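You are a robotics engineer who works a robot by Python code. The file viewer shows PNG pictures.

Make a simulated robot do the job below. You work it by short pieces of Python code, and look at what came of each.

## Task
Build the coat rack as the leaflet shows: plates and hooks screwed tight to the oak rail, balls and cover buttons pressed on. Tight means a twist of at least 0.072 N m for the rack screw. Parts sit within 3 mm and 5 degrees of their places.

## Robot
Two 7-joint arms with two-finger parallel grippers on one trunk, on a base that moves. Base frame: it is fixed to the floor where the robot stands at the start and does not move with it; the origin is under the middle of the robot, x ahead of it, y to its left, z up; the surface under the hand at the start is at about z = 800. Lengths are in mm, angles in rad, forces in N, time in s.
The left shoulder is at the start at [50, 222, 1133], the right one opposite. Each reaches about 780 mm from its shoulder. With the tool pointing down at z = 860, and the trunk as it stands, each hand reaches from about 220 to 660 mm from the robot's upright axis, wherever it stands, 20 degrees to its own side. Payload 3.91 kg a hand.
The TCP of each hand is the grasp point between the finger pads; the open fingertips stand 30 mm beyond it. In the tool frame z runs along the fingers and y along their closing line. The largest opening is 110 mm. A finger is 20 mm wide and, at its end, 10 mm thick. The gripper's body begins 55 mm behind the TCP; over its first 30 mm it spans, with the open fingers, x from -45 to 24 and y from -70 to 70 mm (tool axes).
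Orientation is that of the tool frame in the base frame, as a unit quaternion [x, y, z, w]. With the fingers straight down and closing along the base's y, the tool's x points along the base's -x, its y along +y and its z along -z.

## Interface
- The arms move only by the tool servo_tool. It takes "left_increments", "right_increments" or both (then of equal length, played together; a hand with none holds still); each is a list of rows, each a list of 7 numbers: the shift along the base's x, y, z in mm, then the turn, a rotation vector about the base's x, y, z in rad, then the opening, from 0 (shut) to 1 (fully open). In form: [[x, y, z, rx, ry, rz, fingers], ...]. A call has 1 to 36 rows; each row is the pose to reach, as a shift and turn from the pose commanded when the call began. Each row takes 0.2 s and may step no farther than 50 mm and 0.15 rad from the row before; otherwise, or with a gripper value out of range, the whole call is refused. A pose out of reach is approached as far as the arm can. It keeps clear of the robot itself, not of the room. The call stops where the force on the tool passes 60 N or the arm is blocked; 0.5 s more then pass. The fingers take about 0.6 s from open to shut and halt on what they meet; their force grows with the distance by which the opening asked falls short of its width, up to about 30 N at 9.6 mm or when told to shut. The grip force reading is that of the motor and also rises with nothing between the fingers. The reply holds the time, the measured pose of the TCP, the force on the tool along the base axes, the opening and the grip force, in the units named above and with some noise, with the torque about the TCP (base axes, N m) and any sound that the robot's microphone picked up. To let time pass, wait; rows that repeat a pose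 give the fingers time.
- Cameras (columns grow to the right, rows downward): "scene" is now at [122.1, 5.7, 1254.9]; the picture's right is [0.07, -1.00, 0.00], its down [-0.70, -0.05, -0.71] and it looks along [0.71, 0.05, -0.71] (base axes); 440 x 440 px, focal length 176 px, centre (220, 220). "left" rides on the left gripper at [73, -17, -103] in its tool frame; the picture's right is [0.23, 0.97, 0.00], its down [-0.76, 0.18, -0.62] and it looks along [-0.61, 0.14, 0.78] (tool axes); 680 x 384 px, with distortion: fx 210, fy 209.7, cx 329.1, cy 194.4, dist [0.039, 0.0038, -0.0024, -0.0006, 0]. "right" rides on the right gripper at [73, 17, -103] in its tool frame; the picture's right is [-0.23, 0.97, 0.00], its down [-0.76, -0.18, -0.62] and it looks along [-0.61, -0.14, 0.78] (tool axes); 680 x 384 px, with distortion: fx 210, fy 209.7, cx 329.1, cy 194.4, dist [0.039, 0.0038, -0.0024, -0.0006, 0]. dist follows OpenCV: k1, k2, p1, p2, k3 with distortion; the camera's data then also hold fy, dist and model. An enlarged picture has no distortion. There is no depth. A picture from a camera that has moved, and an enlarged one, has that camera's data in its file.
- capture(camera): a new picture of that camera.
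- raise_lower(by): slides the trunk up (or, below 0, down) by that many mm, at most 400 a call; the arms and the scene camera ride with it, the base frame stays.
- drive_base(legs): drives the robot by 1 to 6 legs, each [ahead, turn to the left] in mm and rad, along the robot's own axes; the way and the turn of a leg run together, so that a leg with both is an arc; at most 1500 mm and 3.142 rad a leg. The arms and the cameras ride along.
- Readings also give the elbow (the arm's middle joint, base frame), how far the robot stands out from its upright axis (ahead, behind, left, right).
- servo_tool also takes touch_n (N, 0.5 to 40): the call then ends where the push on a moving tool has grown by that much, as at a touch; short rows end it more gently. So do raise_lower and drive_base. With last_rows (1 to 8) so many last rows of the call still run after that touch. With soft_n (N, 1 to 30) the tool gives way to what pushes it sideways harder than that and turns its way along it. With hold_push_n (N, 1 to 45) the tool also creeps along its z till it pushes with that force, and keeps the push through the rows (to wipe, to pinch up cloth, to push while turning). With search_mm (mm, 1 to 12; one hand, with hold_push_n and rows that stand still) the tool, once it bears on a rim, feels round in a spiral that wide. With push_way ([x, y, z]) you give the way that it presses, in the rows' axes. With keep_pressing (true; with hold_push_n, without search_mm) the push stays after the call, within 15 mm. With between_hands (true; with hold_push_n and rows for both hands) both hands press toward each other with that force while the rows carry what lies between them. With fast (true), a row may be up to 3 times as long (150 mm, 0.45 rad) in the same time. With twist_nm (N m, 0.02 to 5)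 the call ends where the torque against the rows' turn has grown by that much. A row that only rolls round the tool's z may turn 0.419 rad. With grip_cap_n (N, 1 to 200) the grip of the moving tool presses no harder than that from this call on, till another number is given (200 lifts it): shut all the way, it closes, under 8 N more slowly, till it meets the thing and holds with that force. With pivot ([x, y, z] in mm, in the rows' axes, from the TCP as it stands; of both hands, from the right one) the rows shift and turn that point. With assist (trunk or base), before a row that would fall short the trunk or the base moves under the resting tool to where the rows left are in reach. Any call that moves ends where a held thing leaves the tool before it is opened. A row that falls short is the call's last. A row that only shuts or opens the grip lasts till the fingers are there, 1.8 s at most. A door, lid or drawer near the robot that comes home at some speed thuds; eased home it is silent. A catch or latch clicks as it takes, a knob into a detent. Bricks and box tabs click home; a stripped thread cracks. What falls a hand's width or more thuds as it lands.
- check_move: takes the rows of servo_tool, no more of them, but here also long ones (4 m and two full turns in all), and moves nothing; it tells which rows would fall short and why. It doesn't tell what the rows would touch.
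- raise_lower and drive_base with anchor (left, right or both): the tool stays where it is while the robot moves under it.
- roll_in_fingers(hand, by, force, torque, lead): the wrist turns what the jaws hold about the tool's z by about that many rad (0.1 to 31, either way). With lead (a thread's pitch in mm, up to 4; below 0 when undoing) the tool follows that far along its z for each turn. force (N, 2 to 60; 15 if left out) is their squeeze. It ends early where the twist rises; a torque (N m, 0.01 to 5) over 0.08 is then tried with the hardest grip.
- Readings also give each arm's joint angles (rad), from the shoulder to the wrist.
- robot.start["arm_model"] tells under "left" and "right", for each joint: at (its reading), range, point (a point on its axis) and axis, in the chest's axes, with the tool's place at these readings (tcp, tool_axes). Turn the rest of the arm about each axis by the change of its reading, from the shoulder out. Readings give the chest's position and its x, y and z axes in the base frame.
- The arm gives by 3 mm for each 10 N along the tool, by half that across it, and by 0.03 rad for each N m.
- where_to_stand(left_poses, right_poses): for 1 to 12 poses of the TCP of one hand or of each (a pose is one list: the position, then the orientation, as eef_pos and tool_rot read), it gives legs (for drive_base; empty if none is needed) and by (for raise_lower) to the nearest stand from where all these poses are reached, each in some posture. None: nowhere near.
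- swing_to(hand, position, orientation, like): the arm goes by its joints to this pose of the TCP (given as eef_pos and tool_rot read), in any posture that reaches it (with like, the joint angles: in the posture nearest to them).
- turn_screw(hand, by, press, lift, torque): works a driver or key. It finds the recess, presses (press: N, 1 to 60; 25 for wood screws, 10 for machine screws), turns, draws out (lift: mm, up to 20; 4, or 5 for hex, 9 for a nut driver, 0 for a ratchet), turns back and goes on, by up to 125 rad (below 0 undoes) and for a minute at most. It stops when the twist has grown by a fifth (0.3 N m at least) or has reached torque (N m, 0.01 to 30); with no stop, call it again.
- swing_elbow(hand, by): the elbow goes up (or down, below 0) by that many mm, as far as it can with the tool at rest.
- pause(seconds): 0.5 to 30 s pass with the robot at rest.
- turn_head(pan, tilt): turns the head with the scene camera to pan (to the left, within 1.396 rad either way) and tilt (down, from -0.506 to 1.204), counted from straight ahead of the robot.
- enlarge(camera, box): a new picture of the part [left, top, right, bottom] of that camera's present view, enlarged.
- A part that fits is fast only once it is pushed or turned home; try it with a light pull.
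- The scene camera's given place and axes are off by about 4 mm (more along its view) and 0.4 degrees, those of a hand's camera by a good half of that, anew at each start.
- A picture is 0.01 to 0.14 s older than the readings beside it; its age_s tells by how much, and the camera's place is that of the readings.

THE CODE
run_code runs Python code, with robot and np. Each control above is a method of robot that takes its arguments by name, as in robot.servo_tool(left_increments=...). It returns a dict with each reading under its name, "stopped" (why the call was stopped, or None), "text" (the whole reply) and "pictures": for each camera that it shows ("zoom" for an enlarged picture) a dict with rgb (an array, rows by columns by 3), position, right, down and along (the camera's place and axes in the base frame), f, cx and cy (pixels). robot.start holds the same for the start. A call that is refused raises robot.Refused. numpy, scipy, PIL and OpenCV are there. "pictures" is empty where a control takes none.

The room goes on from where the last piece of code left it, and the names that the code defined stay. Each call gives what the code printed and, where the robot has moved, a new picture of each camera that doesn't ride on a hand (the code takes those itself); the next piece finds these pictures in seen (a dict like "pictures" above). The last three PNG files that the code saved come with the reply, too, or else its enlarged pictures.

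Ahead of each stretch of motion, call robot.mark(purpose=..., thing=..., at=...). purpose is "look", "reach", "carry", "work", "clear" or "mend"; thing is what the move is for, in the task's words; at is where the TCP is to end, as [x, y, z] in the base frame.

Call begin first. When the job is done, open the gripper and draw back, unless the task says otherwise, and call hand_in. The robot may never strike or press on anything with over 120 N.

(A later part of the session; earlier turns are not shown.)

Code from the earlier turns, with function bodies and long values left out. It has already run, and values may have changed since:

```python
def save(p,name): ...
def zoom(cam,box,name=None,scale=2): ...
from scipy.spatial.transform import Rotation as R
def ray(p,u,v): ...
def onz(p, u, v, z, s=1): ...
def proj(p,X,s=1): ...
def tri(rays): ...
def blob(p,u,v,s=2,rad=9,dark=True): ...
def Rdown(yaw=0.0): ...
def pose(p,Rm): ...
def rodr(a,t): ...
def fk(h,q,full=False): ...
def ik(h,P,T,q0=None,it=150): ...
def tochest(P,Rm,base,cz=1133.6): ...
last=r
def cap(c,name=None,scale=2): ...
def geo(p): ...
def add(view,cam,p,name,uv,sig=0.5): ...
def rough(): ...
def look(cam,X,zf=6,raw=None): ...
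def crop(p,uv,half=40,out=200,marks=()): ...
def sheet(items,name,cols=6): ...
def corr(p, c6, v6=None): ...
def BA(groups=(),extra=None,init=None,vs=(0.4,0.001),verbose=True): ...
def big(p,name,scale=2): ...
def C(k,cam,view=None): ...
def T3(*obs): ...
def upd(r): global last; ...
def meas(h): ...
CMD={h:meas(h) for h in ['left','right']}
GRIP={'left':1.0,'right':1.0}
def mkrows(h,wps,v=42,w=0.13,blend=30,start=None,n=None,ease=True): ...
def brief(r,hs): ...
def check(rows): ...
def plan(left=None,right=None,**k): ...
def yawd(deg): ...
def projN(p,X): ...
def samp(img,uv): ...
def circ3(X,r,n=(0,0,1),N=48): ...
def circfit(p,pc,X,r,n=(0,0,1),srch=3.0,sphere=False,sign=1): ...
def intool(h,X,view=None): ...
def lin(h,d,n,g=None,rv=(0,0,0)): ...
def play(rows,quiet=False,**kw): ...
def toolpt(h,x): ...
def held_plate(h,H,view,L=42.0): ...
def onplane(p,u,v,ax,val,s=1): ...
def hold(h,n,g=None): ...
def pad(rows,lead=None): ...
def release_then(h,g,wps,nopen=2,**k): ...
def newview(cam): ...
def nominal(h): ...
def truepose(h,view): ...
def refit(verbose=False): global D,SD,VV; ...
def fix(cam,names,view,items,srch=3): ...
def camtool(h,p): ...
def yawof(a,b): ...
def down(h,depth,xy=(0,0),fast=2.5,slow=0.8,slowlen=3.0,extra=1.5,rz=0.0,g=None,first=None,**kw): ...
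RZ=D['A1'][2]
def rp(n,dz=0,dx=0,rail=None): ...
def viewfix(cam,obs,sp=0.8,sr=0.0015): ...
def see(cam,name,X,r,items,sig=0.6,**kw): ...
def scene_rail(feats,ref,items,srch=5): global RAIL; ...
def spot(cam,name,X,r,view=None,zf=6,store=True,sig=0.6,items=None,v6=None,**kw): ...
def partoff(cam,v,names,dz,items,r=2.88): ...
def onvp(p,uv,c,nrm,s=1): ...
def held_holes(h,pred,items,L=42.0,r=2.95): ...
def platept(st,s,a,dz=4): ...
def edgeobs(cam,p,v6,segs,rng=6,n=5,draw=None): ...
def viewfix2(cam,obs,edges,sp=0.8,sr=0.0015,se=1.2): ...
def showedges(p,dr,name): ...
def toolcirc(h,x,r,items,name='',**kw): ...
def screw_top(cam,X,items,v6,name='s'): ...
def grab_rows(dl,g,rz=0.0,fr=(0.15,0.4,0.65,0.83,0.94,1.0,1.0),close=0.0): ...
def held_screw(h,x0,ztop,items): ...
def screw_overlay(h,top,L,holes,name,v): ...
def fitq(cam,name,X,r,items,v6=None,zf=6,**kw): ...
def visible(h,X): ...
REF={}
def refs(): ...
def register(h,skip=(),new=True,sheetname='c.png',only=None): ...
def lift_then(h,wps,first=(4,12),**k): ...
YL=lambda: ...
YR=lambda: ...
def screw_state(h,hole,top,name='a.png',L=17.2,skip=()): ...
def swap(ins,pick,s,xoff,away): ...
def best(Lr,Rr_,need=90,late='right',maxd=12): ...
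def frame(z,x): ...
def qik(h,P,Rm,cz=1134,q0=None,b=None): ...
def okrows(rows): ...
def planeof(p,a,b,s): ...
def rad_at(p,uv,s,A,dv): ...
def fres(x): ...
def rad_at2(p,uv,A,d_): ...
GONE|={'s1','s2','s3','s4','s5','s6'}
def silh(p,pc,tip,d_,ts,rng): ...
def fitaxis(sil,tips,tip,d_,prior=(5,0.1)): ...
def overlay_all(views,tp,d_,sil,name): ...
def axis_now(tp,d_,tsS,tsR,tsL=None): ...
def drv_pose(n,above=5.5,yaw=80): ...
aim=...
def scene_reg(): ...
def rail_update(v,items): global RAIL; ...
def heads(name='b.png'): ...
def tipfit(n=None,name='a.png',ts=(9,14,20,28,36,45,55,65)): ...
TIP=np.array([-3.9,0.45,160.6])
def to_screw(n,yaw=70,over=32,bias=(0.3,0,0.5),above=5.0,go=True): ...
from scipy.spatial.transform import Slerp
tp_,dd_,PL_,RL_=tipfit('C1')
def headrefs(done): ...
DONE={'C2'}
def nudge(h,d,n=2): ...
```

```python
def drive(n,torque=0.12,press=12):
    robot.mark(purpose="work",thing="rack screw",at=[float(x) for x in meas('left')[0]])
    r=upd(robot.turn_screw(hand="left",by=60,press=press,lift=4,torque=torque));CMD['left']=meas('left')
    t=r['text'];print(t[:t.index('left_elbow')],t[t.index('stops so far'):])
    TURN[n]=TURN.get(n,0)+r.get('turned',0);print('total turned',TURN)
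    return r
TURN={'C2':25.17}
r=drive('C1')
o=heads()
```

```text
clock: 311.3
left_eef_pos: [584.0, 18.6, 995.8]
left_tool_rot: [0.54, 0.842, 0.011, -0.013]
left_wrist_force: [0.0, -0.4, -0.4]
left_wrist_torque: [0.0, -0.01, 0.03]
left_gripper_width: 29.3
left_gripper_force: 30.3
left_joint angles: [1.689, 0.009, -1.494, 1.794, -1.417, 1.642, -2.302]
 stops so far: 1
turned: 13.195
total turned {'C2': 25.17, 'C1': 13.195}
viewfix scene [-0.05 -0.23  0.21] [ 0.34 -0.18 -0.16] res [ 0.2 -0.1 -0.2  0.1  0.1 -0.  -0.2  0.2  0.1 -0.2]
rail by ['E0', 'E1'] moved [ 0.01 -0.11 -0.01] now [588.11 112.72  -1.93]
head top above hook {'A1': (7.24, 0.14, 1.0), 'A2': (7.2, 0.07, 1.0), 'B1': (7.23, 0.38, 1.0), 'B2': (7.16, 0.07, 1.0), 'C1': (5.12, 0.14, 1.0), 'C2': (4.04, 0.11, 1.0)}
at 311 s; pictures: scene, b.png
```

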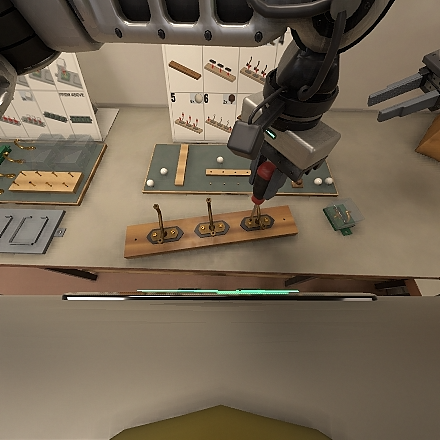

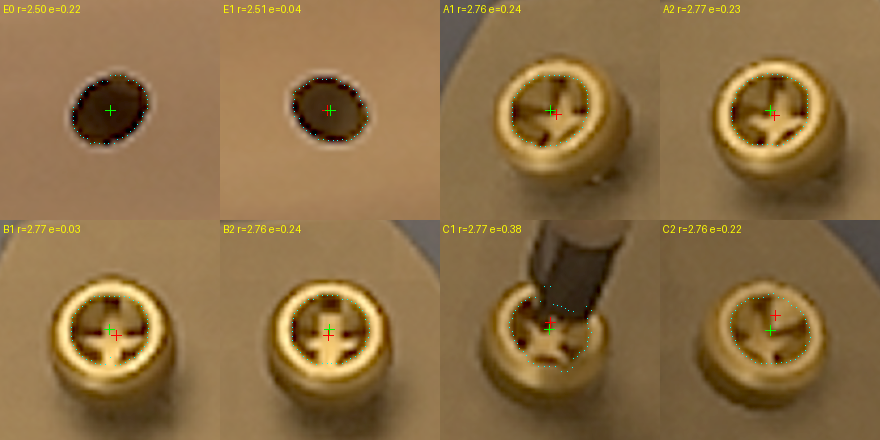

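```python
r=drive('C1')
o=heads()
```

```text
clock: 343.0
left_eef_pos: [582.1, 18.5, 988.3]
left_tool_rot: [0.956, -0.293, 0.022, 0.004]
left_wrist_force: [0.4, -0.5, -0.4]
left_wrist_torque: [-0.01, -0.02, 0.03]
left_gripper_width: 29.3
left_gripper_force: 30.0
left_joint angles: [1.908, 0.019, -1.689, 1.854, -1.318, 1.374, 1.384]
 stops so far: 1
turned: 10.507
stopped: the twist has grown
total turned {'C2': 25.17, 'C1': 23.701999999999998}
viewfix scene [ 0.   -0.18  0.16] [ 0.32 -0.12 -0.05] res [ 0.2  0.1 -0.1 -0.1  0.1 -0.1 -0.1  0.2 -0.1 -0.2]
rail by ['E0', 'E1'] moved [ 0.07 -0.03 -0.  ] now [588.18 112.69  -1.93]
head top above hook {'A1': (7.2, 0.13, 1.0), 'A2': (7.11, 0.1, 1.0), 'B1': (7.18, 0.38, 1.0), 'B2': (7.06, 0.05, 1.0), 'C1': (4.47, 0.29, 0.0), 'C2': (4.02, 0.1, 1.0)}
at 343 s; pictures: scene, b.png
```

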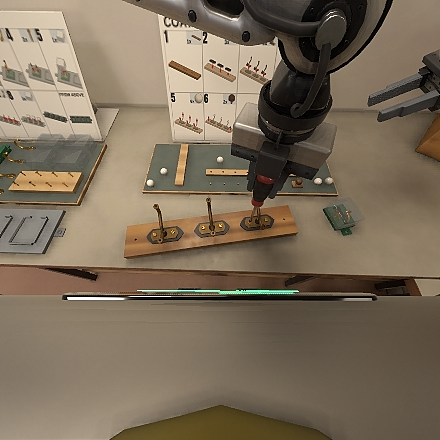

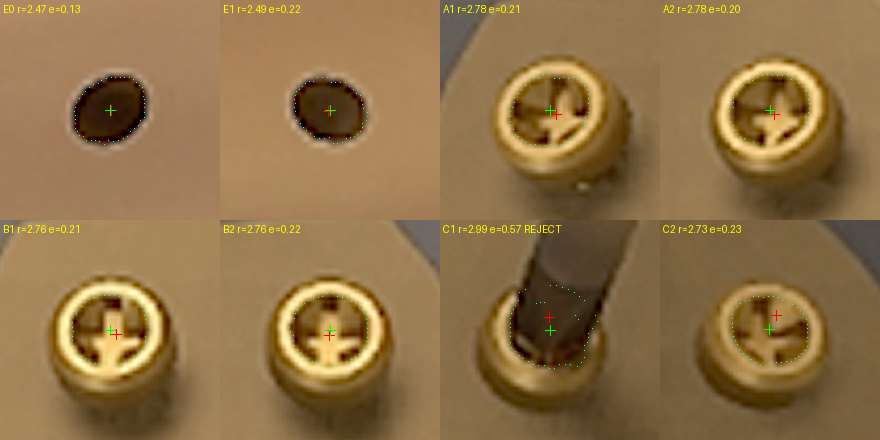

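```python
P0,R0=CMD['left'];S_=rp('C1');off=np.r_[(P0-S_)[:2],0]
angs=[0,0,0,0,0]+list(-0.025*np.arange(1,25))
rw=np.array([np.r_[R.from_euler('z',a).apply(off)-off,0,0,a,0] for a in angs])
q0=last['left_joint angles'][6]
robot.mark(purpose="work",thing="rack screw",at=[float(x) for x in P0])
r=play({'left':rw},hold_push_n=10,twist_nm=0.11);CMD['left']=meas('left')
print(r['text']);print('turned',last['left_joint angles'][6]-q0,(CMD['left'][1]*R0.inv()).as_rotvec())
```

```text
left pos [582.1  18.2 988.3] err [0. 0. 0.] rot err mrad [0. 0. 0.] F [0.  0.4 0.1] T [ 0.02 -0.02  0.02] w 29.3 gf 30.0 q [ 1.9   0.02 -1.68  1.85 -1.32  1.38  1.28]
t 346.1 chest z 1132.9 left joints allow a turn about the tool's z of: [4.189, -1.92] | stopped in row 11 (left hand): the torque grew by the amount asked; the commanded pose is now the measured one
clock: 346.1
left_eef_pos: [582.1, 18.2, 988.3]
left_tool_rot: [0.939, -0.343, 0.022, 0.003]
left_wrist_force: [0.0, 0.4, 0.1]
left_wrist_torque: [0.02, -0.02, 0.02]
left_gripper_width: 29.3
left_gripper_force: 30.0
left_joint angles: [1.899, 0.019, -1.682, 1.852, -1.325, 1.382, 1.281]
left_elbow: [671.3, 291.0, 1226.1]
right_eef_pos: [689.6, -255.2, 1030.1]
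right_tool_rot: [0.658, 0.549, 0.397, -0.329]
right_wrist_force: [-0.1, 0.7, -0.7]
right_wrist_torque: [0.03, -0.01, -0.02]
right_gripper_width: 40.1
right_gripper_force: 0.0
right_joint angles: [0.983, 1.152, -0.763, 1.328, -0.78, 1.611, -1.381]
right_elbow: [379.6, -363.7, 1068.0]
left joints allow a turn about the tool's z of: [4.189, -1.92]
trunk travel left (down, up): [-375.0, 107.0]
robot x, y, heading: [304.8, 148.5, -0.187]
stands out: [510.0, 293.0, 293.0, 554.0]
chest position: [304.3, 147.3, 1132.9]
chest axes: [[0.9827, -0.185, 0.0001], [0.185, 0.9827, 0.0], [-0.0001, 0.0, 1.0]]
head pan, tilt: [0.002, 1.1]
stops so far: 1
stopped in row 11 (left hand): the torque grew by the amount asked; the commanded pose is now the measured one
turned -0.10299999999999998 [ 0.   -0.   -0.11]
at 346 s; pictures: scene
```

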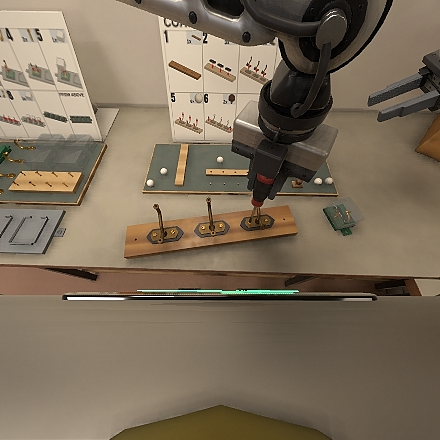

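```python
def railnow():
    v=scene_reg();rail_update(v,[]);headrefs(DONE);return v
def tip_recess(n):
    global TIP
    DONE.add(n);railnow();vl,PL,RL=register('left',skip=('h'+n,),sheetname=None)
    t=RL.inv().apply(rp(n,8+1.1)-PL);print('tip from recess',t,'was',TIP,'true-meas',PL-CMD['left'][0]);TIP=np.r_[t[:2],0.5*(t[2]+TIP[2])]
GONE.discard('hC1')
tip_recess('C1')
def ydeg(Rm):
    x=(Rm*yawd(0).inv()).as_rotvec();return np.degrees(x[2])
print(ydeg(CMD['left'][1]))
for n in ['B2','B1','A2','A1']:
    for y in (140,-60):
        P1,R1=drv_pose(n,5,y);print(n,y,P1,qik('left',P1,R1))
```

```text
viewfix scene [-0.04 -0.2   0.18] [ 0.35 -0.18 -0.09] res [ 0.1  0.1 -0.1 -0.2  0.  -0.1 -0.1  0.3 -0.  -0.3]
rail by ['E0', 'E1'] moved [-0.04 -0.01 -0.01] now [588.15 112.67  -1.94]
left refs ['E0', 'E1', 'b1', 'hA1', 'hA2', 'hB1', 'hB2', 'hC2'] viewfix left [ 0.29  0.73 -0.14] [-0.24 -1.44  1.  ] res [-0.5 -0.2  0.1 -0.2 -0.4 -0.   0.1 -0.1 -0.2  0.2  2.1 -0.5 -0.4  0.4 -0.3  0.6]
tip from recess [ -5.55  -0.23 160.04] was [ -3.9    0.45 160.6 ] true-meas [ 0.8  -0.16  0.53]
139.8385325633946
B2 140 [ 591.54   87.93 1000.08] (array([ 1.91,  0.25, -1.67,  2.05, -1.28,  1.41,  1.24]), np.float64(0.0), np.float64(0.0))
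B2 -60 [ 584.86   96.61 1000.08] (array([ 2.88, -0.28, -2.44,  2.1 ,  0.06,  0.67,  2.98]), np.float64(0.0), np.float64(0.0))
B1 140 [ 592.96  129.91 1000.08] (array([ 1.93,  0.4 , -1.68,  2.18, -1.28,  1.41,  1.23]), np.float64(0.0), np.float64(0.0))
B1 -60 [ 586.28  138.59 1000.08] (array([ 2.89, -0.17, -2.49,  2.22, -0.04,  0.62,  2.98]), np.float64(0.0), np.float64(0.0))
A2 140 [ 595.42  202.87 1000.08] (array([ 1.95,  0.68, -1.7 ,  2.36, -1.29,  1.44,  1.13]), np.float64(0.0), np.float64(0.0))
A2 -60 [ 588.75  211.55 1000.08] (array([ 2.92,  0.05, -2.55,  2.41, -0.27,  0.58,  2.98]), np.float64(22.2), np.float64(0.106))
A1 140 [ 596.84  244.84 1000.08] (array([ 1.97,  0.87, -1.72,  2.44, -1.29,  1.48,  1.04]), np.float64(0.0), np.float64(0.0))
A1 -60 [ 590.17  253.52 1000.08] (array([ 2.95,  0.2 , -2.55,  2.49, -0.46,  0.6 ,  2.98]), np.float64(45.5), np.float64(0.252))
at 346 s; pictures: 898_zoom.png, 899_zoom.png, 900_zoom.png
```

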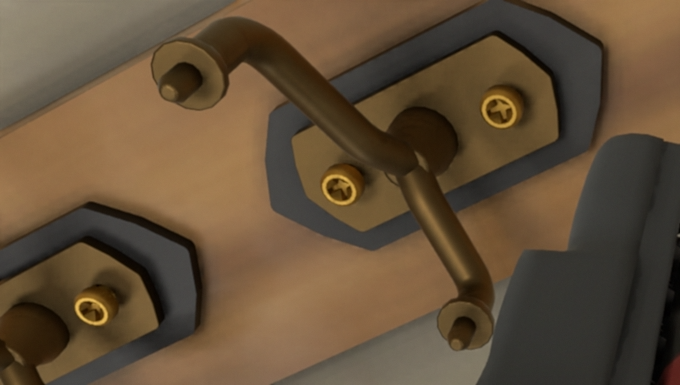

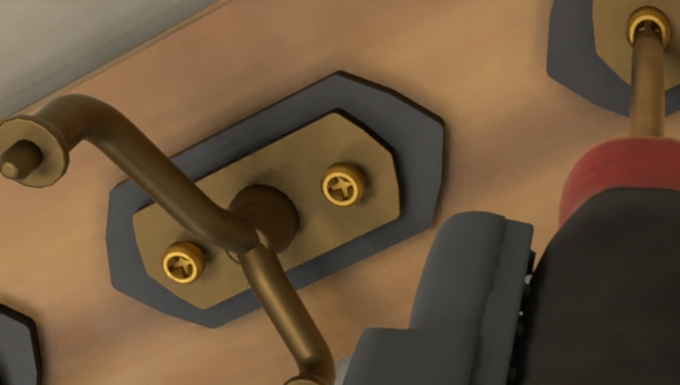

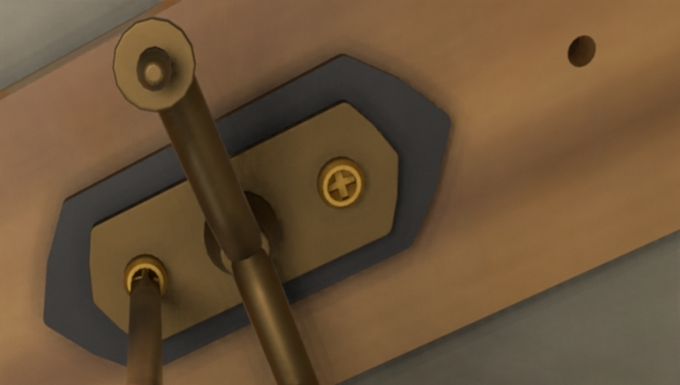

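```python
r=to_screw('B2',yaw=140,over=19,bias=(0,0,-0.3),above=5.0)
railnow();GONE.add('hB2');e=aim('B2')
```

```text
7 rows; q (array([ 1.91,  0.25, -1.67,  2.05, -1.28,  1.41,  1.24]), np.float64(0.0), np.float64(0.0))
left pos [ 594.4   88.4 1002.2] err [2.86 0.47 1.82] rot err mrad [ 2.7  7.5 -2.3] F [ 0.2  0.2 -0.5] T [ 0.   -0.02 -0.01] w 29.3 gf 30.1 q [ 1.91  0.26 -1.66  2.04 -1.28  1.42  1.23]
t 347.9 chest z 1133.1 left joints allow a turn about the tool's z of: [4.189, -2.443]
viewfix scene [-0.07 -0.11  0.18] [ 0.66 -0.07 -0.19] res [ 0.2  0.1 -0.2  0.1  0.5 -0.5 -0.5  0.4  0.  -0.3]
rail by ['E0', 'E1'] moved [-0.08 -0.01 -0.01] now [588.06 112.66  -1.95]
left refs ['E0', 'E1', 'b1', 'hA1', 'hA2', 'hB1', 'hC1', 'hC2'] viewfix left [ 0.22 -0.2   1.1 ] [ 0.19 -1.59  0.21] res [-0.4 -0.2  0.  -0.2 -0.8  0.1  0.1  0.2  0.1  0.   2.4 -0.8 -0.4  0.4 -0.5  0.5]
viewfix scene [-0.06 -0.23  0.18] [ 0.36 -0.11 -0.2 ] res [ 0.2 -0.  -0.2  0.  -0.3  0.2  0.2 -0.3]
tip - head [1.54 0.07 5.6 ] lean mrad [-6.5 -0.1] bias [2.48 0.06 0.27]
at 348 s; pictures: scene, a.png
```

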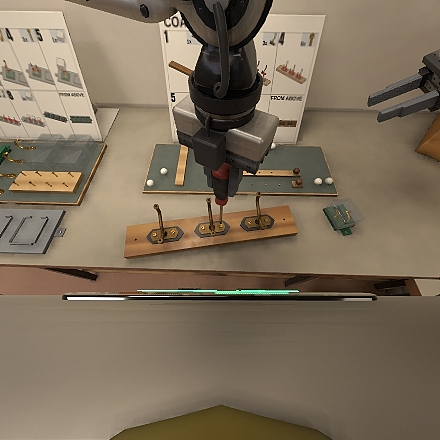

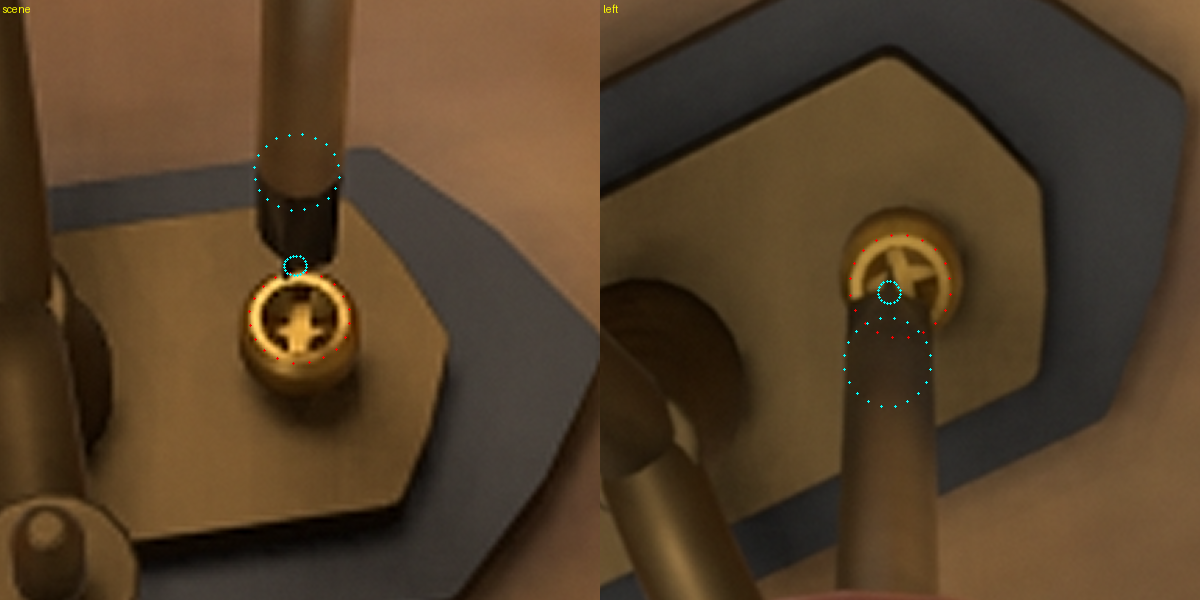

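```python
r=drive('B2')
o=heads()
```

```text
clock: 409.9
left_eef_pos: [587.5, 93.4, 996.2]
left_tool_rot: [0.486, 0.874, 0.011, -0.024]
left_wrist_force: [0.1, 0.2, -0.6]
left_wrist_torque: [-0.02, 0.04, 0.0]
left_gripper_width: 29.3
left_gripper_force: 30.5
left_joint angles: [1.613, 0.239, -1.428, 2.035, -1.421, 1.716, -2.155]
 stops so far: 1
turned: 16.72
total turned {'C2': 25.17, 'C1': 23.701999999999998, 'B2': 16.72}
viewfix scene [-0.07 -0.21  0.12] [ 0.33 -0.14 -0.26] res [ 0.1 -0.  -0.  -0.  -0.1  0.2  0.  -0.3]
rail by ['E0', 'E1'] moved [ 0.04 -0.05 -0.01] now [588.1  112.61  -1.95]
head top above hook {'A1': (7.23, 0.15, 1.0), 'A2': (7.14, 0.1, 1.0), 'B1': (7.25, 0.42, 1.0), 'B2': (4.84, 0.04, 1.0), 'C1': (3.92, 0.09, 1.0), 'C2': (4.03, 0.09, 1.0)}
at 410 s; pictures: scene, b.png
```

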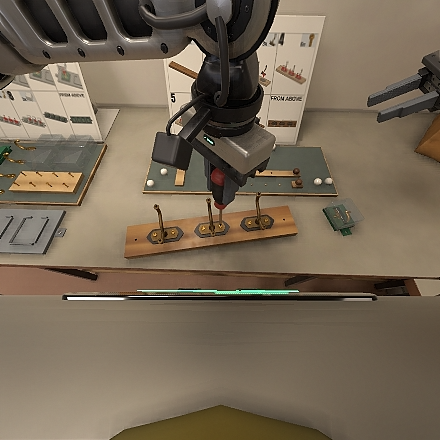

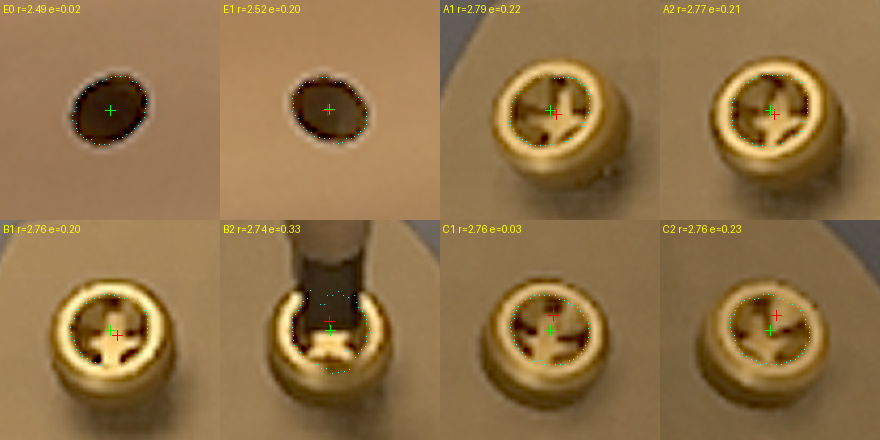

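```python
headrefs(DONE);tp_,dd_,PL_,RL_=tipfit('B2',ts=(9,14,20,28,36,45,55))
```

```text
left refs ['E1', 'b1', 'b2', 'b3', 'hA2', 'hB1', 'hC2'] viewfix left [0.28 0.05 2.05] [1.17 0.87 0.11] res [ 0.3 -0.6 -0.3 -0.4 -0.1 -0.5 -0.1 -0.4  0.9 -0.3 -1.4  1.5  0.2 -0. ]
viewfix scene [-0.07 -0.21  0.12] [ 0.34 -0.14 -0.26] res [ 0.1  0.  -0.  -0.  -0.2  0.2  0.1 -0.3]
axis res [-1.6  0.5 -0.4  0.5  0.   0.2  0.3  0.8 -0.5  0.   0.1  0.  -0.3 -0.1]
axis res [-0.4  0.2  0.2  0.2 -0.4  0.2 -0.1 -0.1  0.1  0.1  0.1  0.1 -0.3  0.1]
tip in L [ -7.26  -0.55 160.36] dir [  44.32    1.89 -999.02] world lean [  7.81  -4.99 999.96]
tip - screw xy [-0.98  0.43  7.3 ]
at 410 s; pictures: a.png
```

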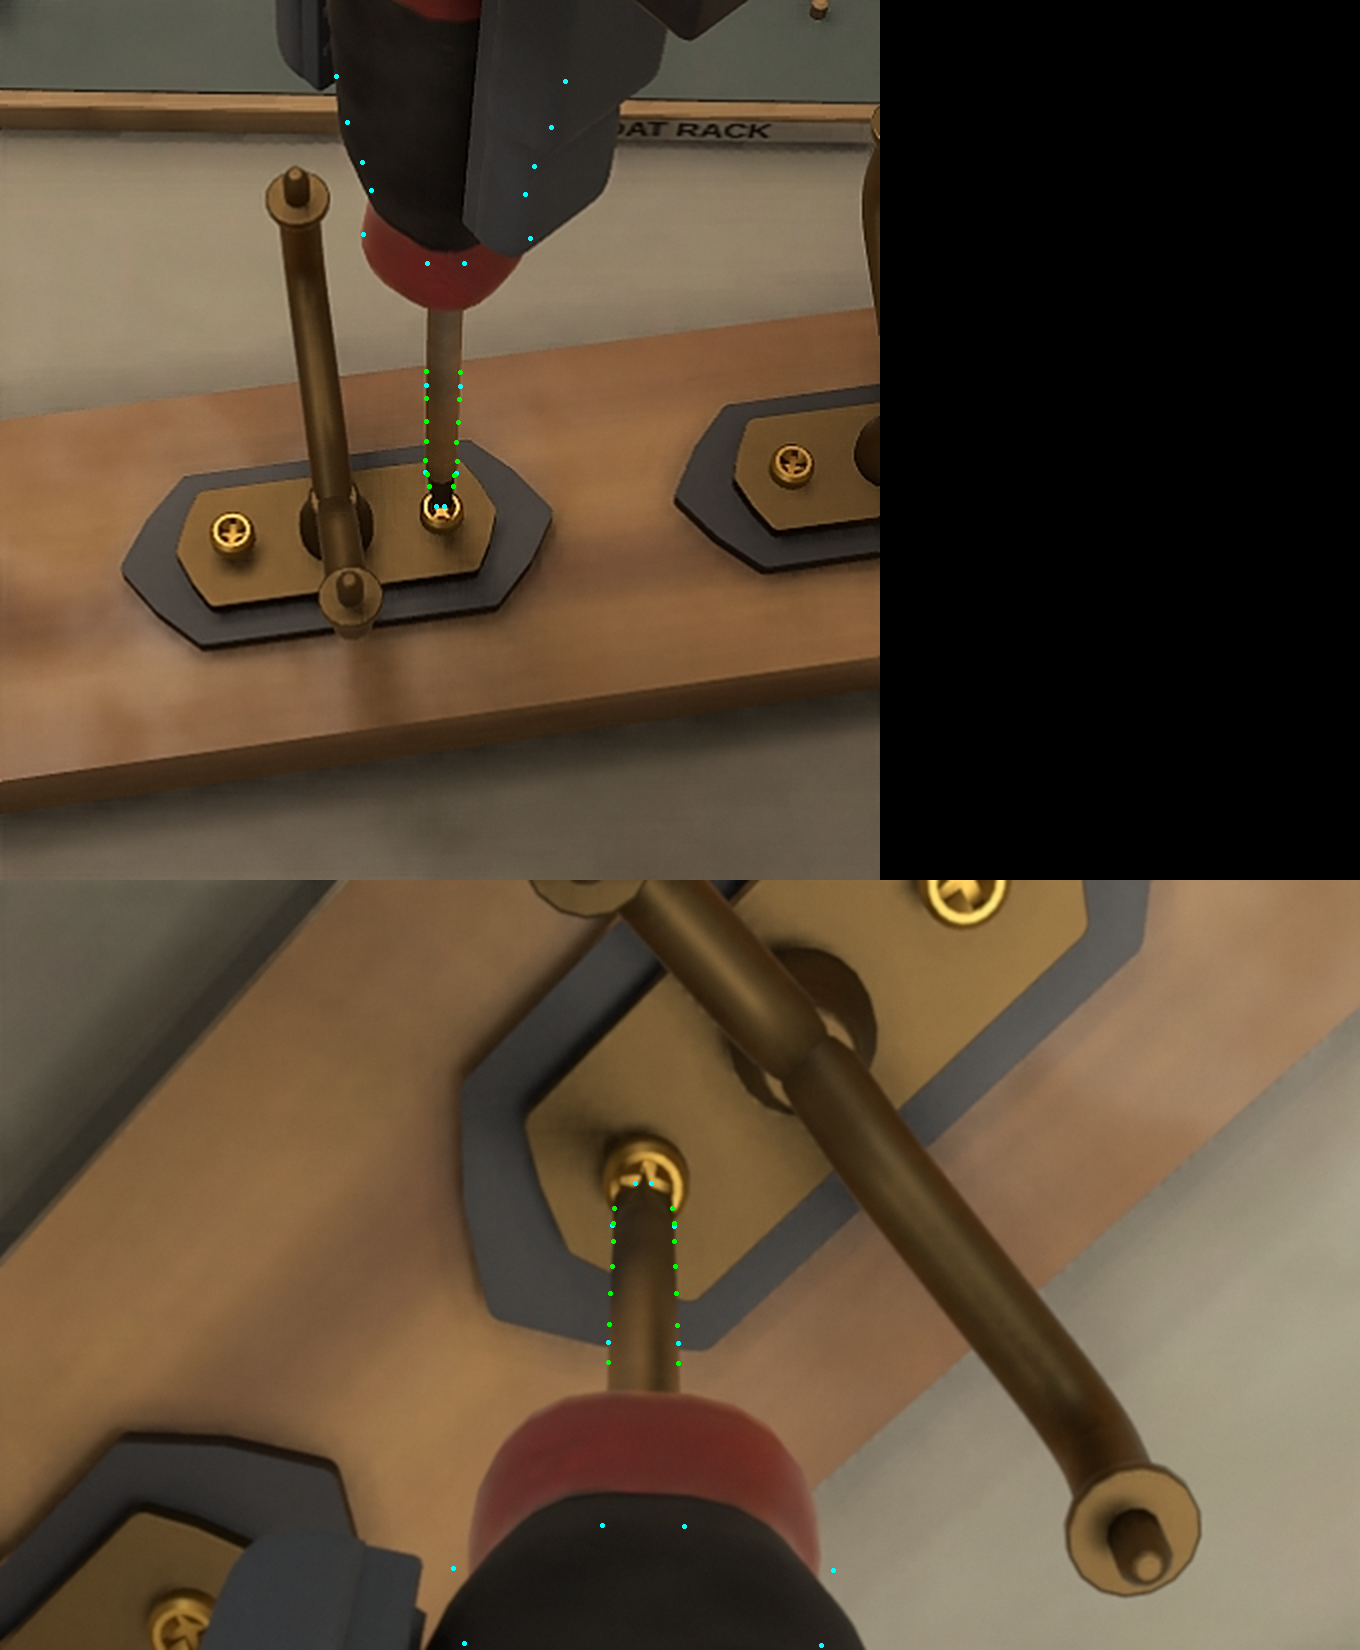

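```python
TIP=np.array([-7.2,-0.5,160.3])
r=drive('B2')
o=heads()
```

```text
clock: 439.2
left_eef_pos: [587.1, 91.3, 989.7]
left_tool_rot: [-0.471, 0.882, -0.011, -0.024]
left_wrist_force: [-0.6, -0.7, 0.6]
left_wrist_torque: [-0.01, 0.03, -0.05]
left_gripper_width: 29.3
left_gripper_force: 30.2
left_joint angles: [1.672, 0.3, -1.492, 2.087, -1.417, 1.566, -0.18]
 stops so far: 1
turned: 8.849
stopped: the twist has grown
total turned {'C2': 25.17, 'C1': 23.701999999999998, 'B2': 25.569}
viewfix scene [-0.07 -0.17  0.17] [ 0.59 -0.16 -0.16] res [ 0.3  0.1 -0.2 -0.   0.2 -0.3 -0.2  0.2 -0.1 -0.1]
rail by ['E0', 'E1'] moved [0.06 0.01 0.01] now [588.16 112.62  -1.94]
head top above hook {'A1': (7.19, 0.16, 1.0), 'A2': (7.14, 0.08, 1.0), 'B1': (7.26, 0.37, 1.0), 'B2': (4.39, 0.05, 1.0), 'C1': (3.92, 0.11, 1.0), 'C2': (4.0, 0.11, 1.0)}
at 439 s; pictures: scene, b.png
```

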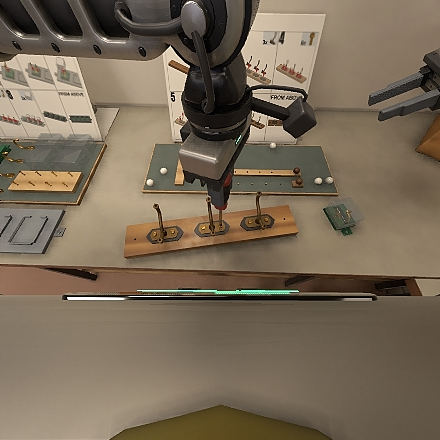

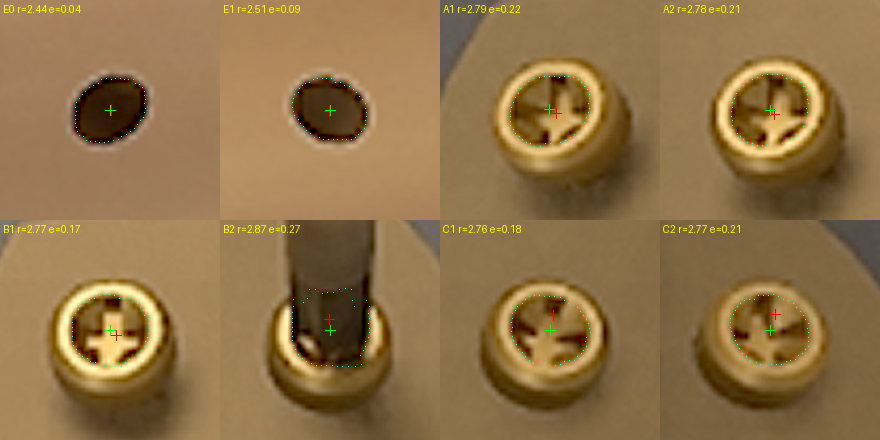

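```python
GONE.discard('hB2');tip_recess('B2')
y=ydeg(CMD['left'][1]);print(y)
r=to_screw('B1',yaw=120,over=30,bias=(0.8,0,0),above=5.0)
railnow();GONE.add('hB1');e=aim('B1')
```

```text
viewfix scene [-0.08 -0.17  0.16] [ 0.57 -0.16 -0.18] res [ 0.3  0.1 -0.2 -0.1  0.1 -0.3 -0.2  0.2 -0.  -0.1]
rail by ['E0', 'E1'] moved [-0.03  0.01 -0.01] now [588.13 112.63  -1.95]
left refs ['b3', 'hC1'] viewfix left [-0.31  0.49  0.26] [-0.52  0.09 -0.63] res [ 0.2  0.3 -0.1  0. ]
tip from recess [ -8.64  -0.62 159.72] was [ -7.2  -0.5 160.3] true-meas [ 0.63  0.2  -1.04]
56.19215748286738
12 rows; q (array([ 1.77,  0.39, -1.54,  2.17, -1.36,  1.56,  0.92]), np.float64(0.0), np.float64(0.0))
left pos [590.9 126.  999.5] err [-0.93  0.17 -0.27] rot err mrad [-4.5  0.3 -0. ] F [-0.6  0.1 -0.8] T [-0.02  0.01  0.02] w 29.3 gf 29.6 q [ 1.77  0.4  -1.54  2.17 -1.35  1.55  0.91]
t 442.0 chest z 1131.1 left joints allow a turn about the tool's z of: [3.84, -2.967]
viewfix scene [-0.07 -0.13  0.18] [ 0.57 -0.13 -0.17] res [ 0.3  0.  -0.2  0.1  0.3 -0.4 -0.2  0.2 -0.1 -0.1]
rail by ['E0', 'E1'] moved [-0.   -0.04 -0.01] now [588.13 112.6   -1.96]
left refs ['E0', 'b1', 'b2', 'hA1', 'hA2', 'hB2', 'hC1'] viewfix left [ 0.69  0.37 -0.53] [-0.11  0.69 -0.29] res [-0.1 -0.  -0.1  0.  -0.1  0.2  0.3  0.1 -0.2  0.   0.2  0.1  0.  -0.2]
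viewfix scene [-0.07 -0.22  0.16] [ 0.34 -0.17 -0.18] res [ 0.3 -0.1 -0.2  0.  -0.1  0.1  0.  -0.2]
tip - head [-0.62 -0.42  4.16] lean mrad [ 0.3 -4.9] bias [ 0.11  0.32 -0.81]
at 442 s; pictures: scene, a.png
```

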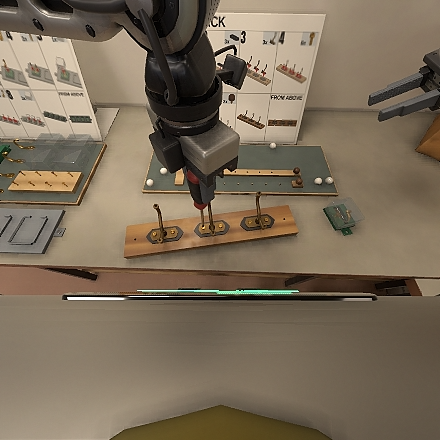

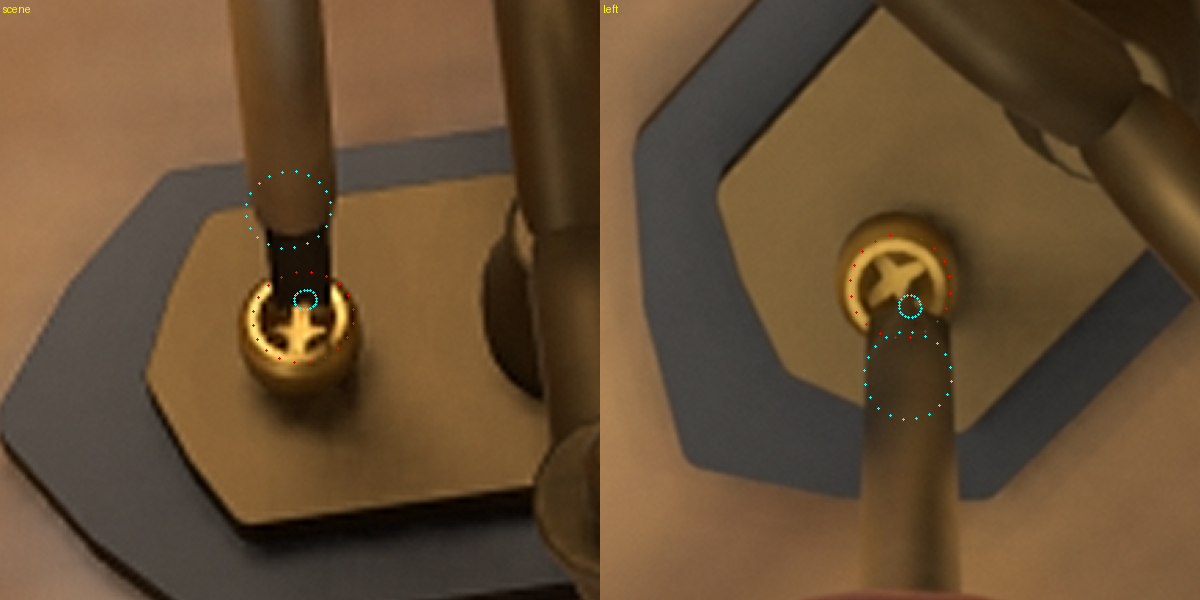

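```python
r=drive('B1')
o=heads()
headrefs(DONE);tp_,dd_,PL_,RL_=tipfit('B1',ts=(9,14,20,28,36,45,55),name='c.png')
```

```text
clock: 501.5
left_eef_pos: [589.0, 135.5, 995.8]
left_tool_rot: [0.47, 0.882, 0.011, -0.023]
left_wrist_force: [0.2, -0.8, -0.8]
left_wrist_torque: [0.01, 0.01, -0.01]
left_gripper_width: 29.3
left_gripper_force: 29.9
left_joint angles: [1.609, 0.389, -1.393, 2.168, -1.386, 1.735, -2.136]
 stops so far: 1
turned: 14.277
total turned {'C2': 25.17, 'C1': 23.701999999999998, 'B2': 25.569, 'B1': 14.277}
viewfix scene [-0.08 -0.16  0.17] [ 0.51 -0.13 -0.29] res [ 0.1  0.1 -0.  -0.   0.1 -0.3 -0.2  0.3  0.  -0.2]
rail by ['E0', 'E1'] moved [ 0.02 -0.09  0.01] now [588.16 112.51  -1.95]
head top above hook {'A1': (7.26, 0.17, 1.0), 'A2': (7.24, 0.11, 1.0), 'B1': (11.0, 0.48, 0.0), 'B2': (3.9, 0.01, 1.0), 'C1': (3.92, 0.09, 1.0), 'C2': (4.0, 0.1, 1.0)}
left refs ['E1', 'b1', 'b2', 'hA1', 'hA2', 'hB2', 'hC1'] viewfix left [ 0.28 -0.4   0.53] [ 0.33 -0.66 -0.09] res [-0.1 -0.1 -0.3 -0.4 -0.2 -0.5 -0.   0.3  0.2 -0.1  0.3 -0.3 -0.1  0.4]
viewfix scene [-0.08 -0.17  0.16] [ 0.5  -0.13 -0.29] res [ 0.1  0.1 -0.  -0.   0.  -0.3 -0.3  0.3  0.1 -0.2]
axis res [-0.1  0.1 -0.6  0.   0.2 -0.1  0.6 -0.2 -0.  -0.   0.2  0.4  0.5 -1.5]
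axis res [ 0.2  0.2 -0.2 -0.4  0.1 -0.3  0.4  0.  -0.  -0.1  0.1 -0.1  0.2 -0.1]
tip in L [ -9.46  -1.22 160.11] dir [  52.72    8.17 -998.58] world lean [  8.53   5.63 999.95]
tip - screw xy [-0.85  0.58  7.6 ]
at 502 s; pictures: scene, b.png, c.png
```

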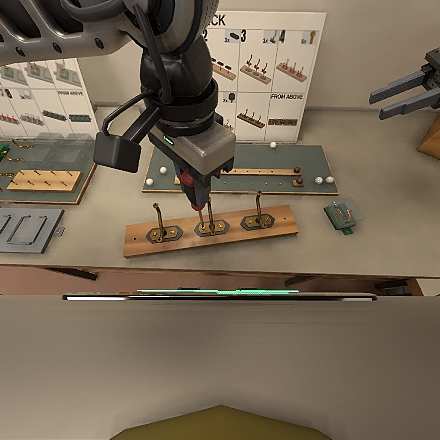

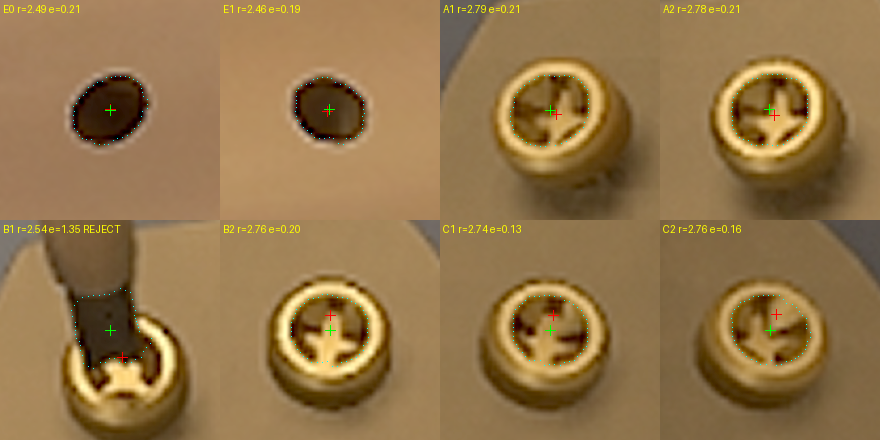

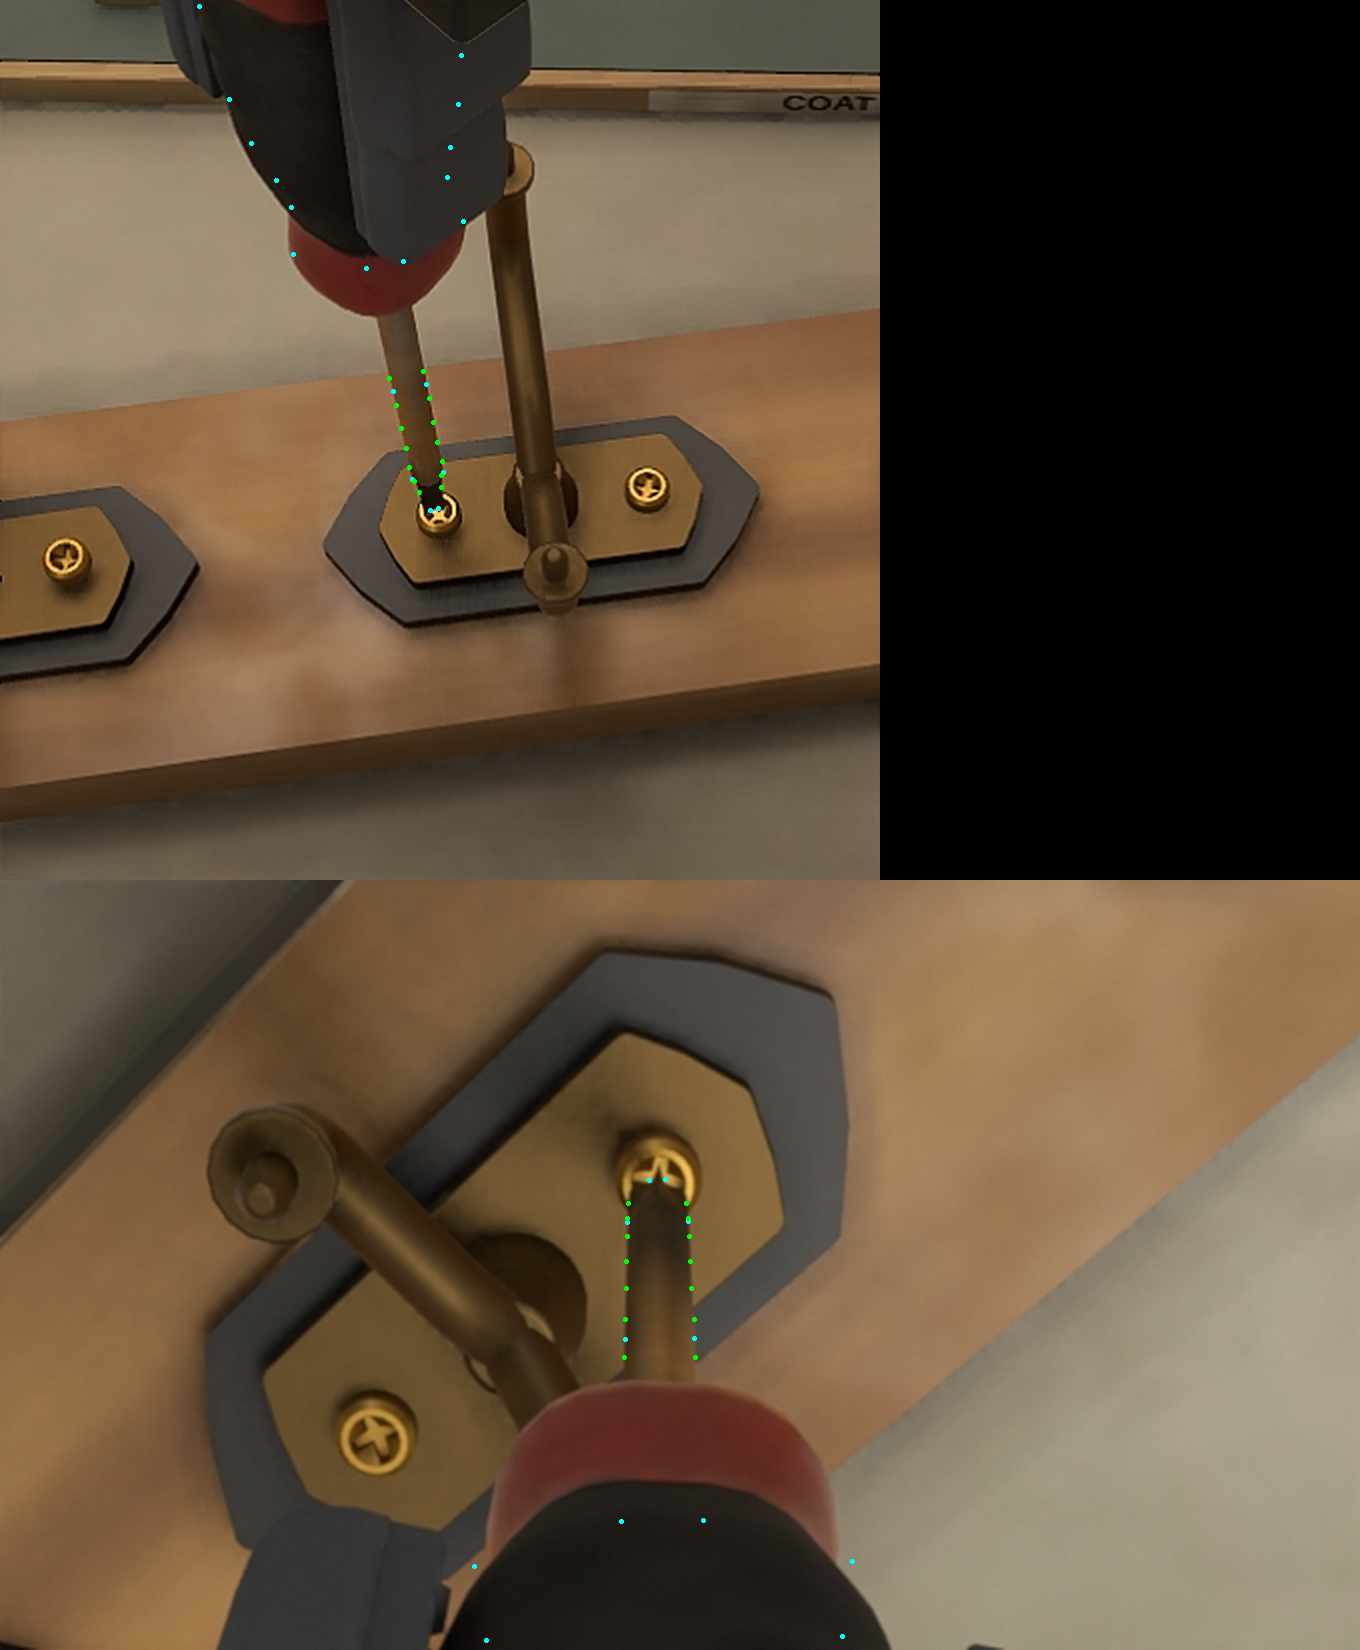

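```python
TIP=np.array([-9.4,-1.1,160.0])
r=drive('B1')
o=heads()
```

```text
clock: 534.1
left_eef_pos: [588.1, 135.9, 988.2]
left_tool_rot: [0.374, 0.927, 0.012, -0.027]
left_wrist_force: [0.8, 0.1, 0.0]
left_wrist_torque: [0.04, 0.07, 0.01]
left_gripper_width: 29.3
left_gripper_force: 30.2
left_joint angles: [1.588, 0.387, -1.395, 2.166, -1.398, 1.737, -1.923]
 stops so far: 1
turned: 10.856
stopped: the twist has grown
total turned {'C2': 25.17, 'C1': 23.701999999999998, 'B2': 25.569, 'B1': 25.133}
viewfix scene [-0.08 -0.13  0.07] [ 0.44 -0.1  -0.21] res [ 0.1  0.1  0.1 -0.3 -0.2  0.3  0.1 -0.2]
rail by ['E0', 'E1'] moved [-0.02  0.15 -0.06] now [588.14 112.66  -2.  ]
head top above hook {'A1': (7.15, 0.13, 1.0), 'A2': (7.21, 0.12, 1.0), 'B1': (3.9, 0.02, 1.0), 'B2': (3.94, 0.04, 1.0), 'C1': (3.94, 0.09, 1.0), 'C2': (4.06, 0.1, 1.0)}
at 534 s; pictures: scene, b.png
```

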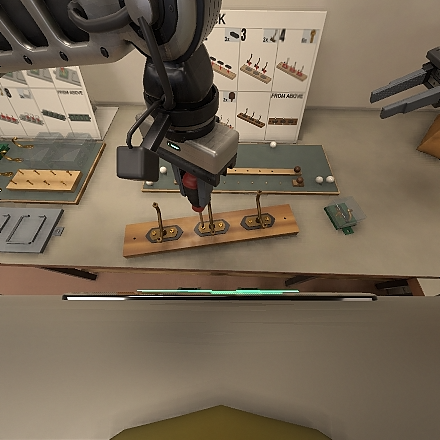

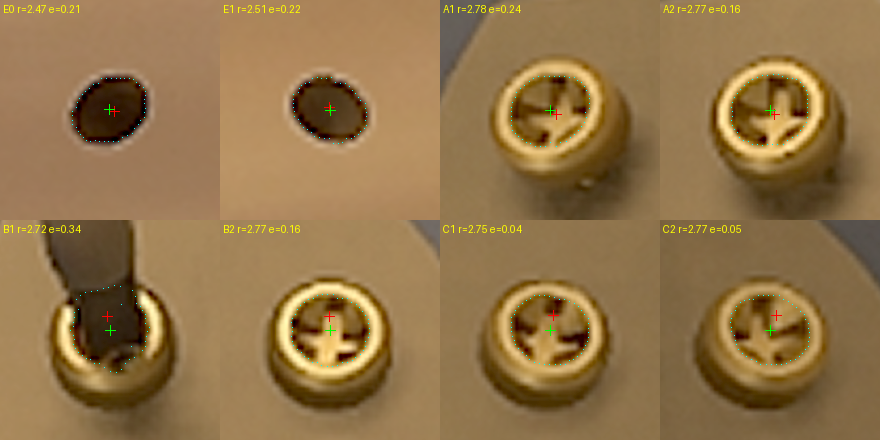

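```python
GONE.discard('hB1');tip_recess('B1')
def twistcheck(n,tw=0.11):
    P0,R0=CMD['left'];off=np.r_[(P0-rp(n))[:2],0]
    angs=[0,0,0,0]+list(-0.025*np.arange(1,31))
    rw=np.array([np.r_[R.from_euler('z',a).apply(off)-off,0,0,a,0] for a in angs])
    robot.mark(purpose="work",thing="rack screw",at=[float(x) for x in P0])
    r=play({'left':rw},hold_push_n=10,twist_nm=tw);CMD['left']=meas('left')
    print('turned',(CMD['left'][1]*R0.inv()).as_rotvec()[2].round(3))
p0=look('scene',rp('B1',12),14);twistcheck('B1');newview('scene');p1=look('scene',rp('B1',12),14)
sheet([(crop(p,np.array(p['rgb'].shape[1::-1])/2,90,500),t) for p,t in ((p0,'before'),(p1,'after'))],'a.png',2)
```

```text
viewfix scene [-0.08 -0.12  0.06] [ 0.45 -0.09 -0.22] res [ 0.1  0.1  0.1 -0.3 -0.3  0.3  0.1 -0.2]
rail by ['E0', 'E1'] moved [-0.01 -0.01  0.  ] now [588.13 112.66  -2.  ]
left refs ['E0', 'E1', 'b1', 'b2', 'hA1', 'hA2', 'hB2', 'hC1', 'hC2'] viewfix left [ 0.04  0.26 -0.04] [ 0.35  1.24 -0.26] res [ 0.3 -0.2  0.5 -0.5  0.1 -0.2  0.2 -0.2 -0.2  0.2 -0.1  0.1  0.1 -0.1 -0.2  0.3 -0.5  0.4]
tip from recess [-11.19  -1.28 159.47] was [ -9.4  -1.1 160. ] true-meas [ 0.2  -0.41  0.37]
left pos [587.8 135.5 988.2] err [0. 0. 0.] rot err mrad [0. 0. 0.] F [ 0.3 -0.4 -0.1] T [-0.02  0.02  0.04] w 29.3 gf 29.9 q [ 1.59  0.38 -1.39  2.17 -1.4   1.74 -1.98]
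t 536.2 chest z 1126.2 left joints allow a turn about the tool's z of: [1.047, -5.934] | stopped in row 8 (left hand): the torque grew by the amount asked; the commanded pose is now the measured one
turned -0.063
at 536 s; pictures: scene, a.png
```

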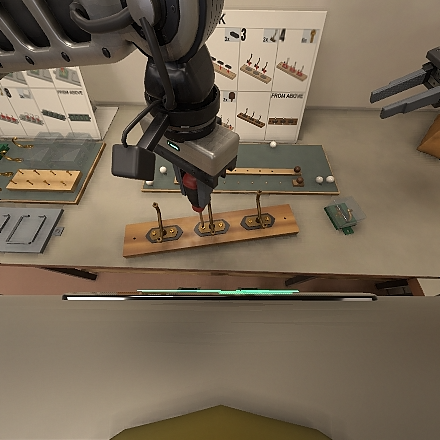

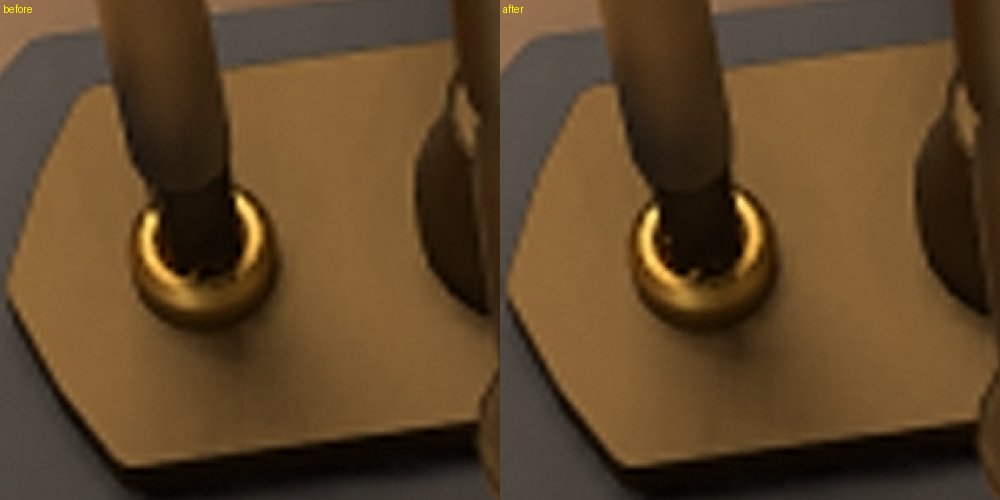

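```python
TIP=np.array([-11.0,-1.25,159.7])
r=to_screw('A2',yaw=70,over=19,bias=(0.3,0,0),above=5.0)
railnow();GONE.add('hA2');e=aim('A2')
```

```text
19 rows; q (array([ 1.71,  0.65, -1.46,  2.38, -1.36,  1.62,  0.01]), np.float64(0.0), np.float64(0.0))
left pos [586.3 196.1 999.8] err [ 0.13 -0.59  0.34] rot err mrad [-2.8  0.5  3.7] F [-0.5 -0.2 -1. ] T [-0.01 -0.01 -0.02] w 29.3 gf 30.1 q [ 1.82  0.65 -1.54  2.37 -1.31  1.55 -0.02]
t 540.4 chest z 1127.9 left joints allow a turn about the tool's z of: [2.967, -3.84]
viewfix scene [-0.07 -0.15 -0.02] [ 0.53 -0.11  0.  ] res [ 0.   0.   0.1 -0.3 -0.2  0.4  0.1 -0.3]
rail by ['E0', 'E1'] moved [ 0.05  0.05 -0.01] now [588.18 112.71  -2.01]
left refs ['b1', 'b2', 'hB1'] viewfix left [-0.27 -0.08 -0.26] [ 0.11 -0.04 -0.55] res [ 0.1  0.1  0.   0.3 -0.1 -0.1]
viewfix scene [-0.06 -0.19 -0.02] [ 0.38 -0.11 -0.09] res [ 0.  -0.1 -0.1  0.3  0.1 -0.3]
tip - head [ 0.21 -1.01  5.25] lean mrad [-0.4 -1.7] bias [ 0.66 -0.7   0.26]
at 540 s; pictures: scene, a.png
```

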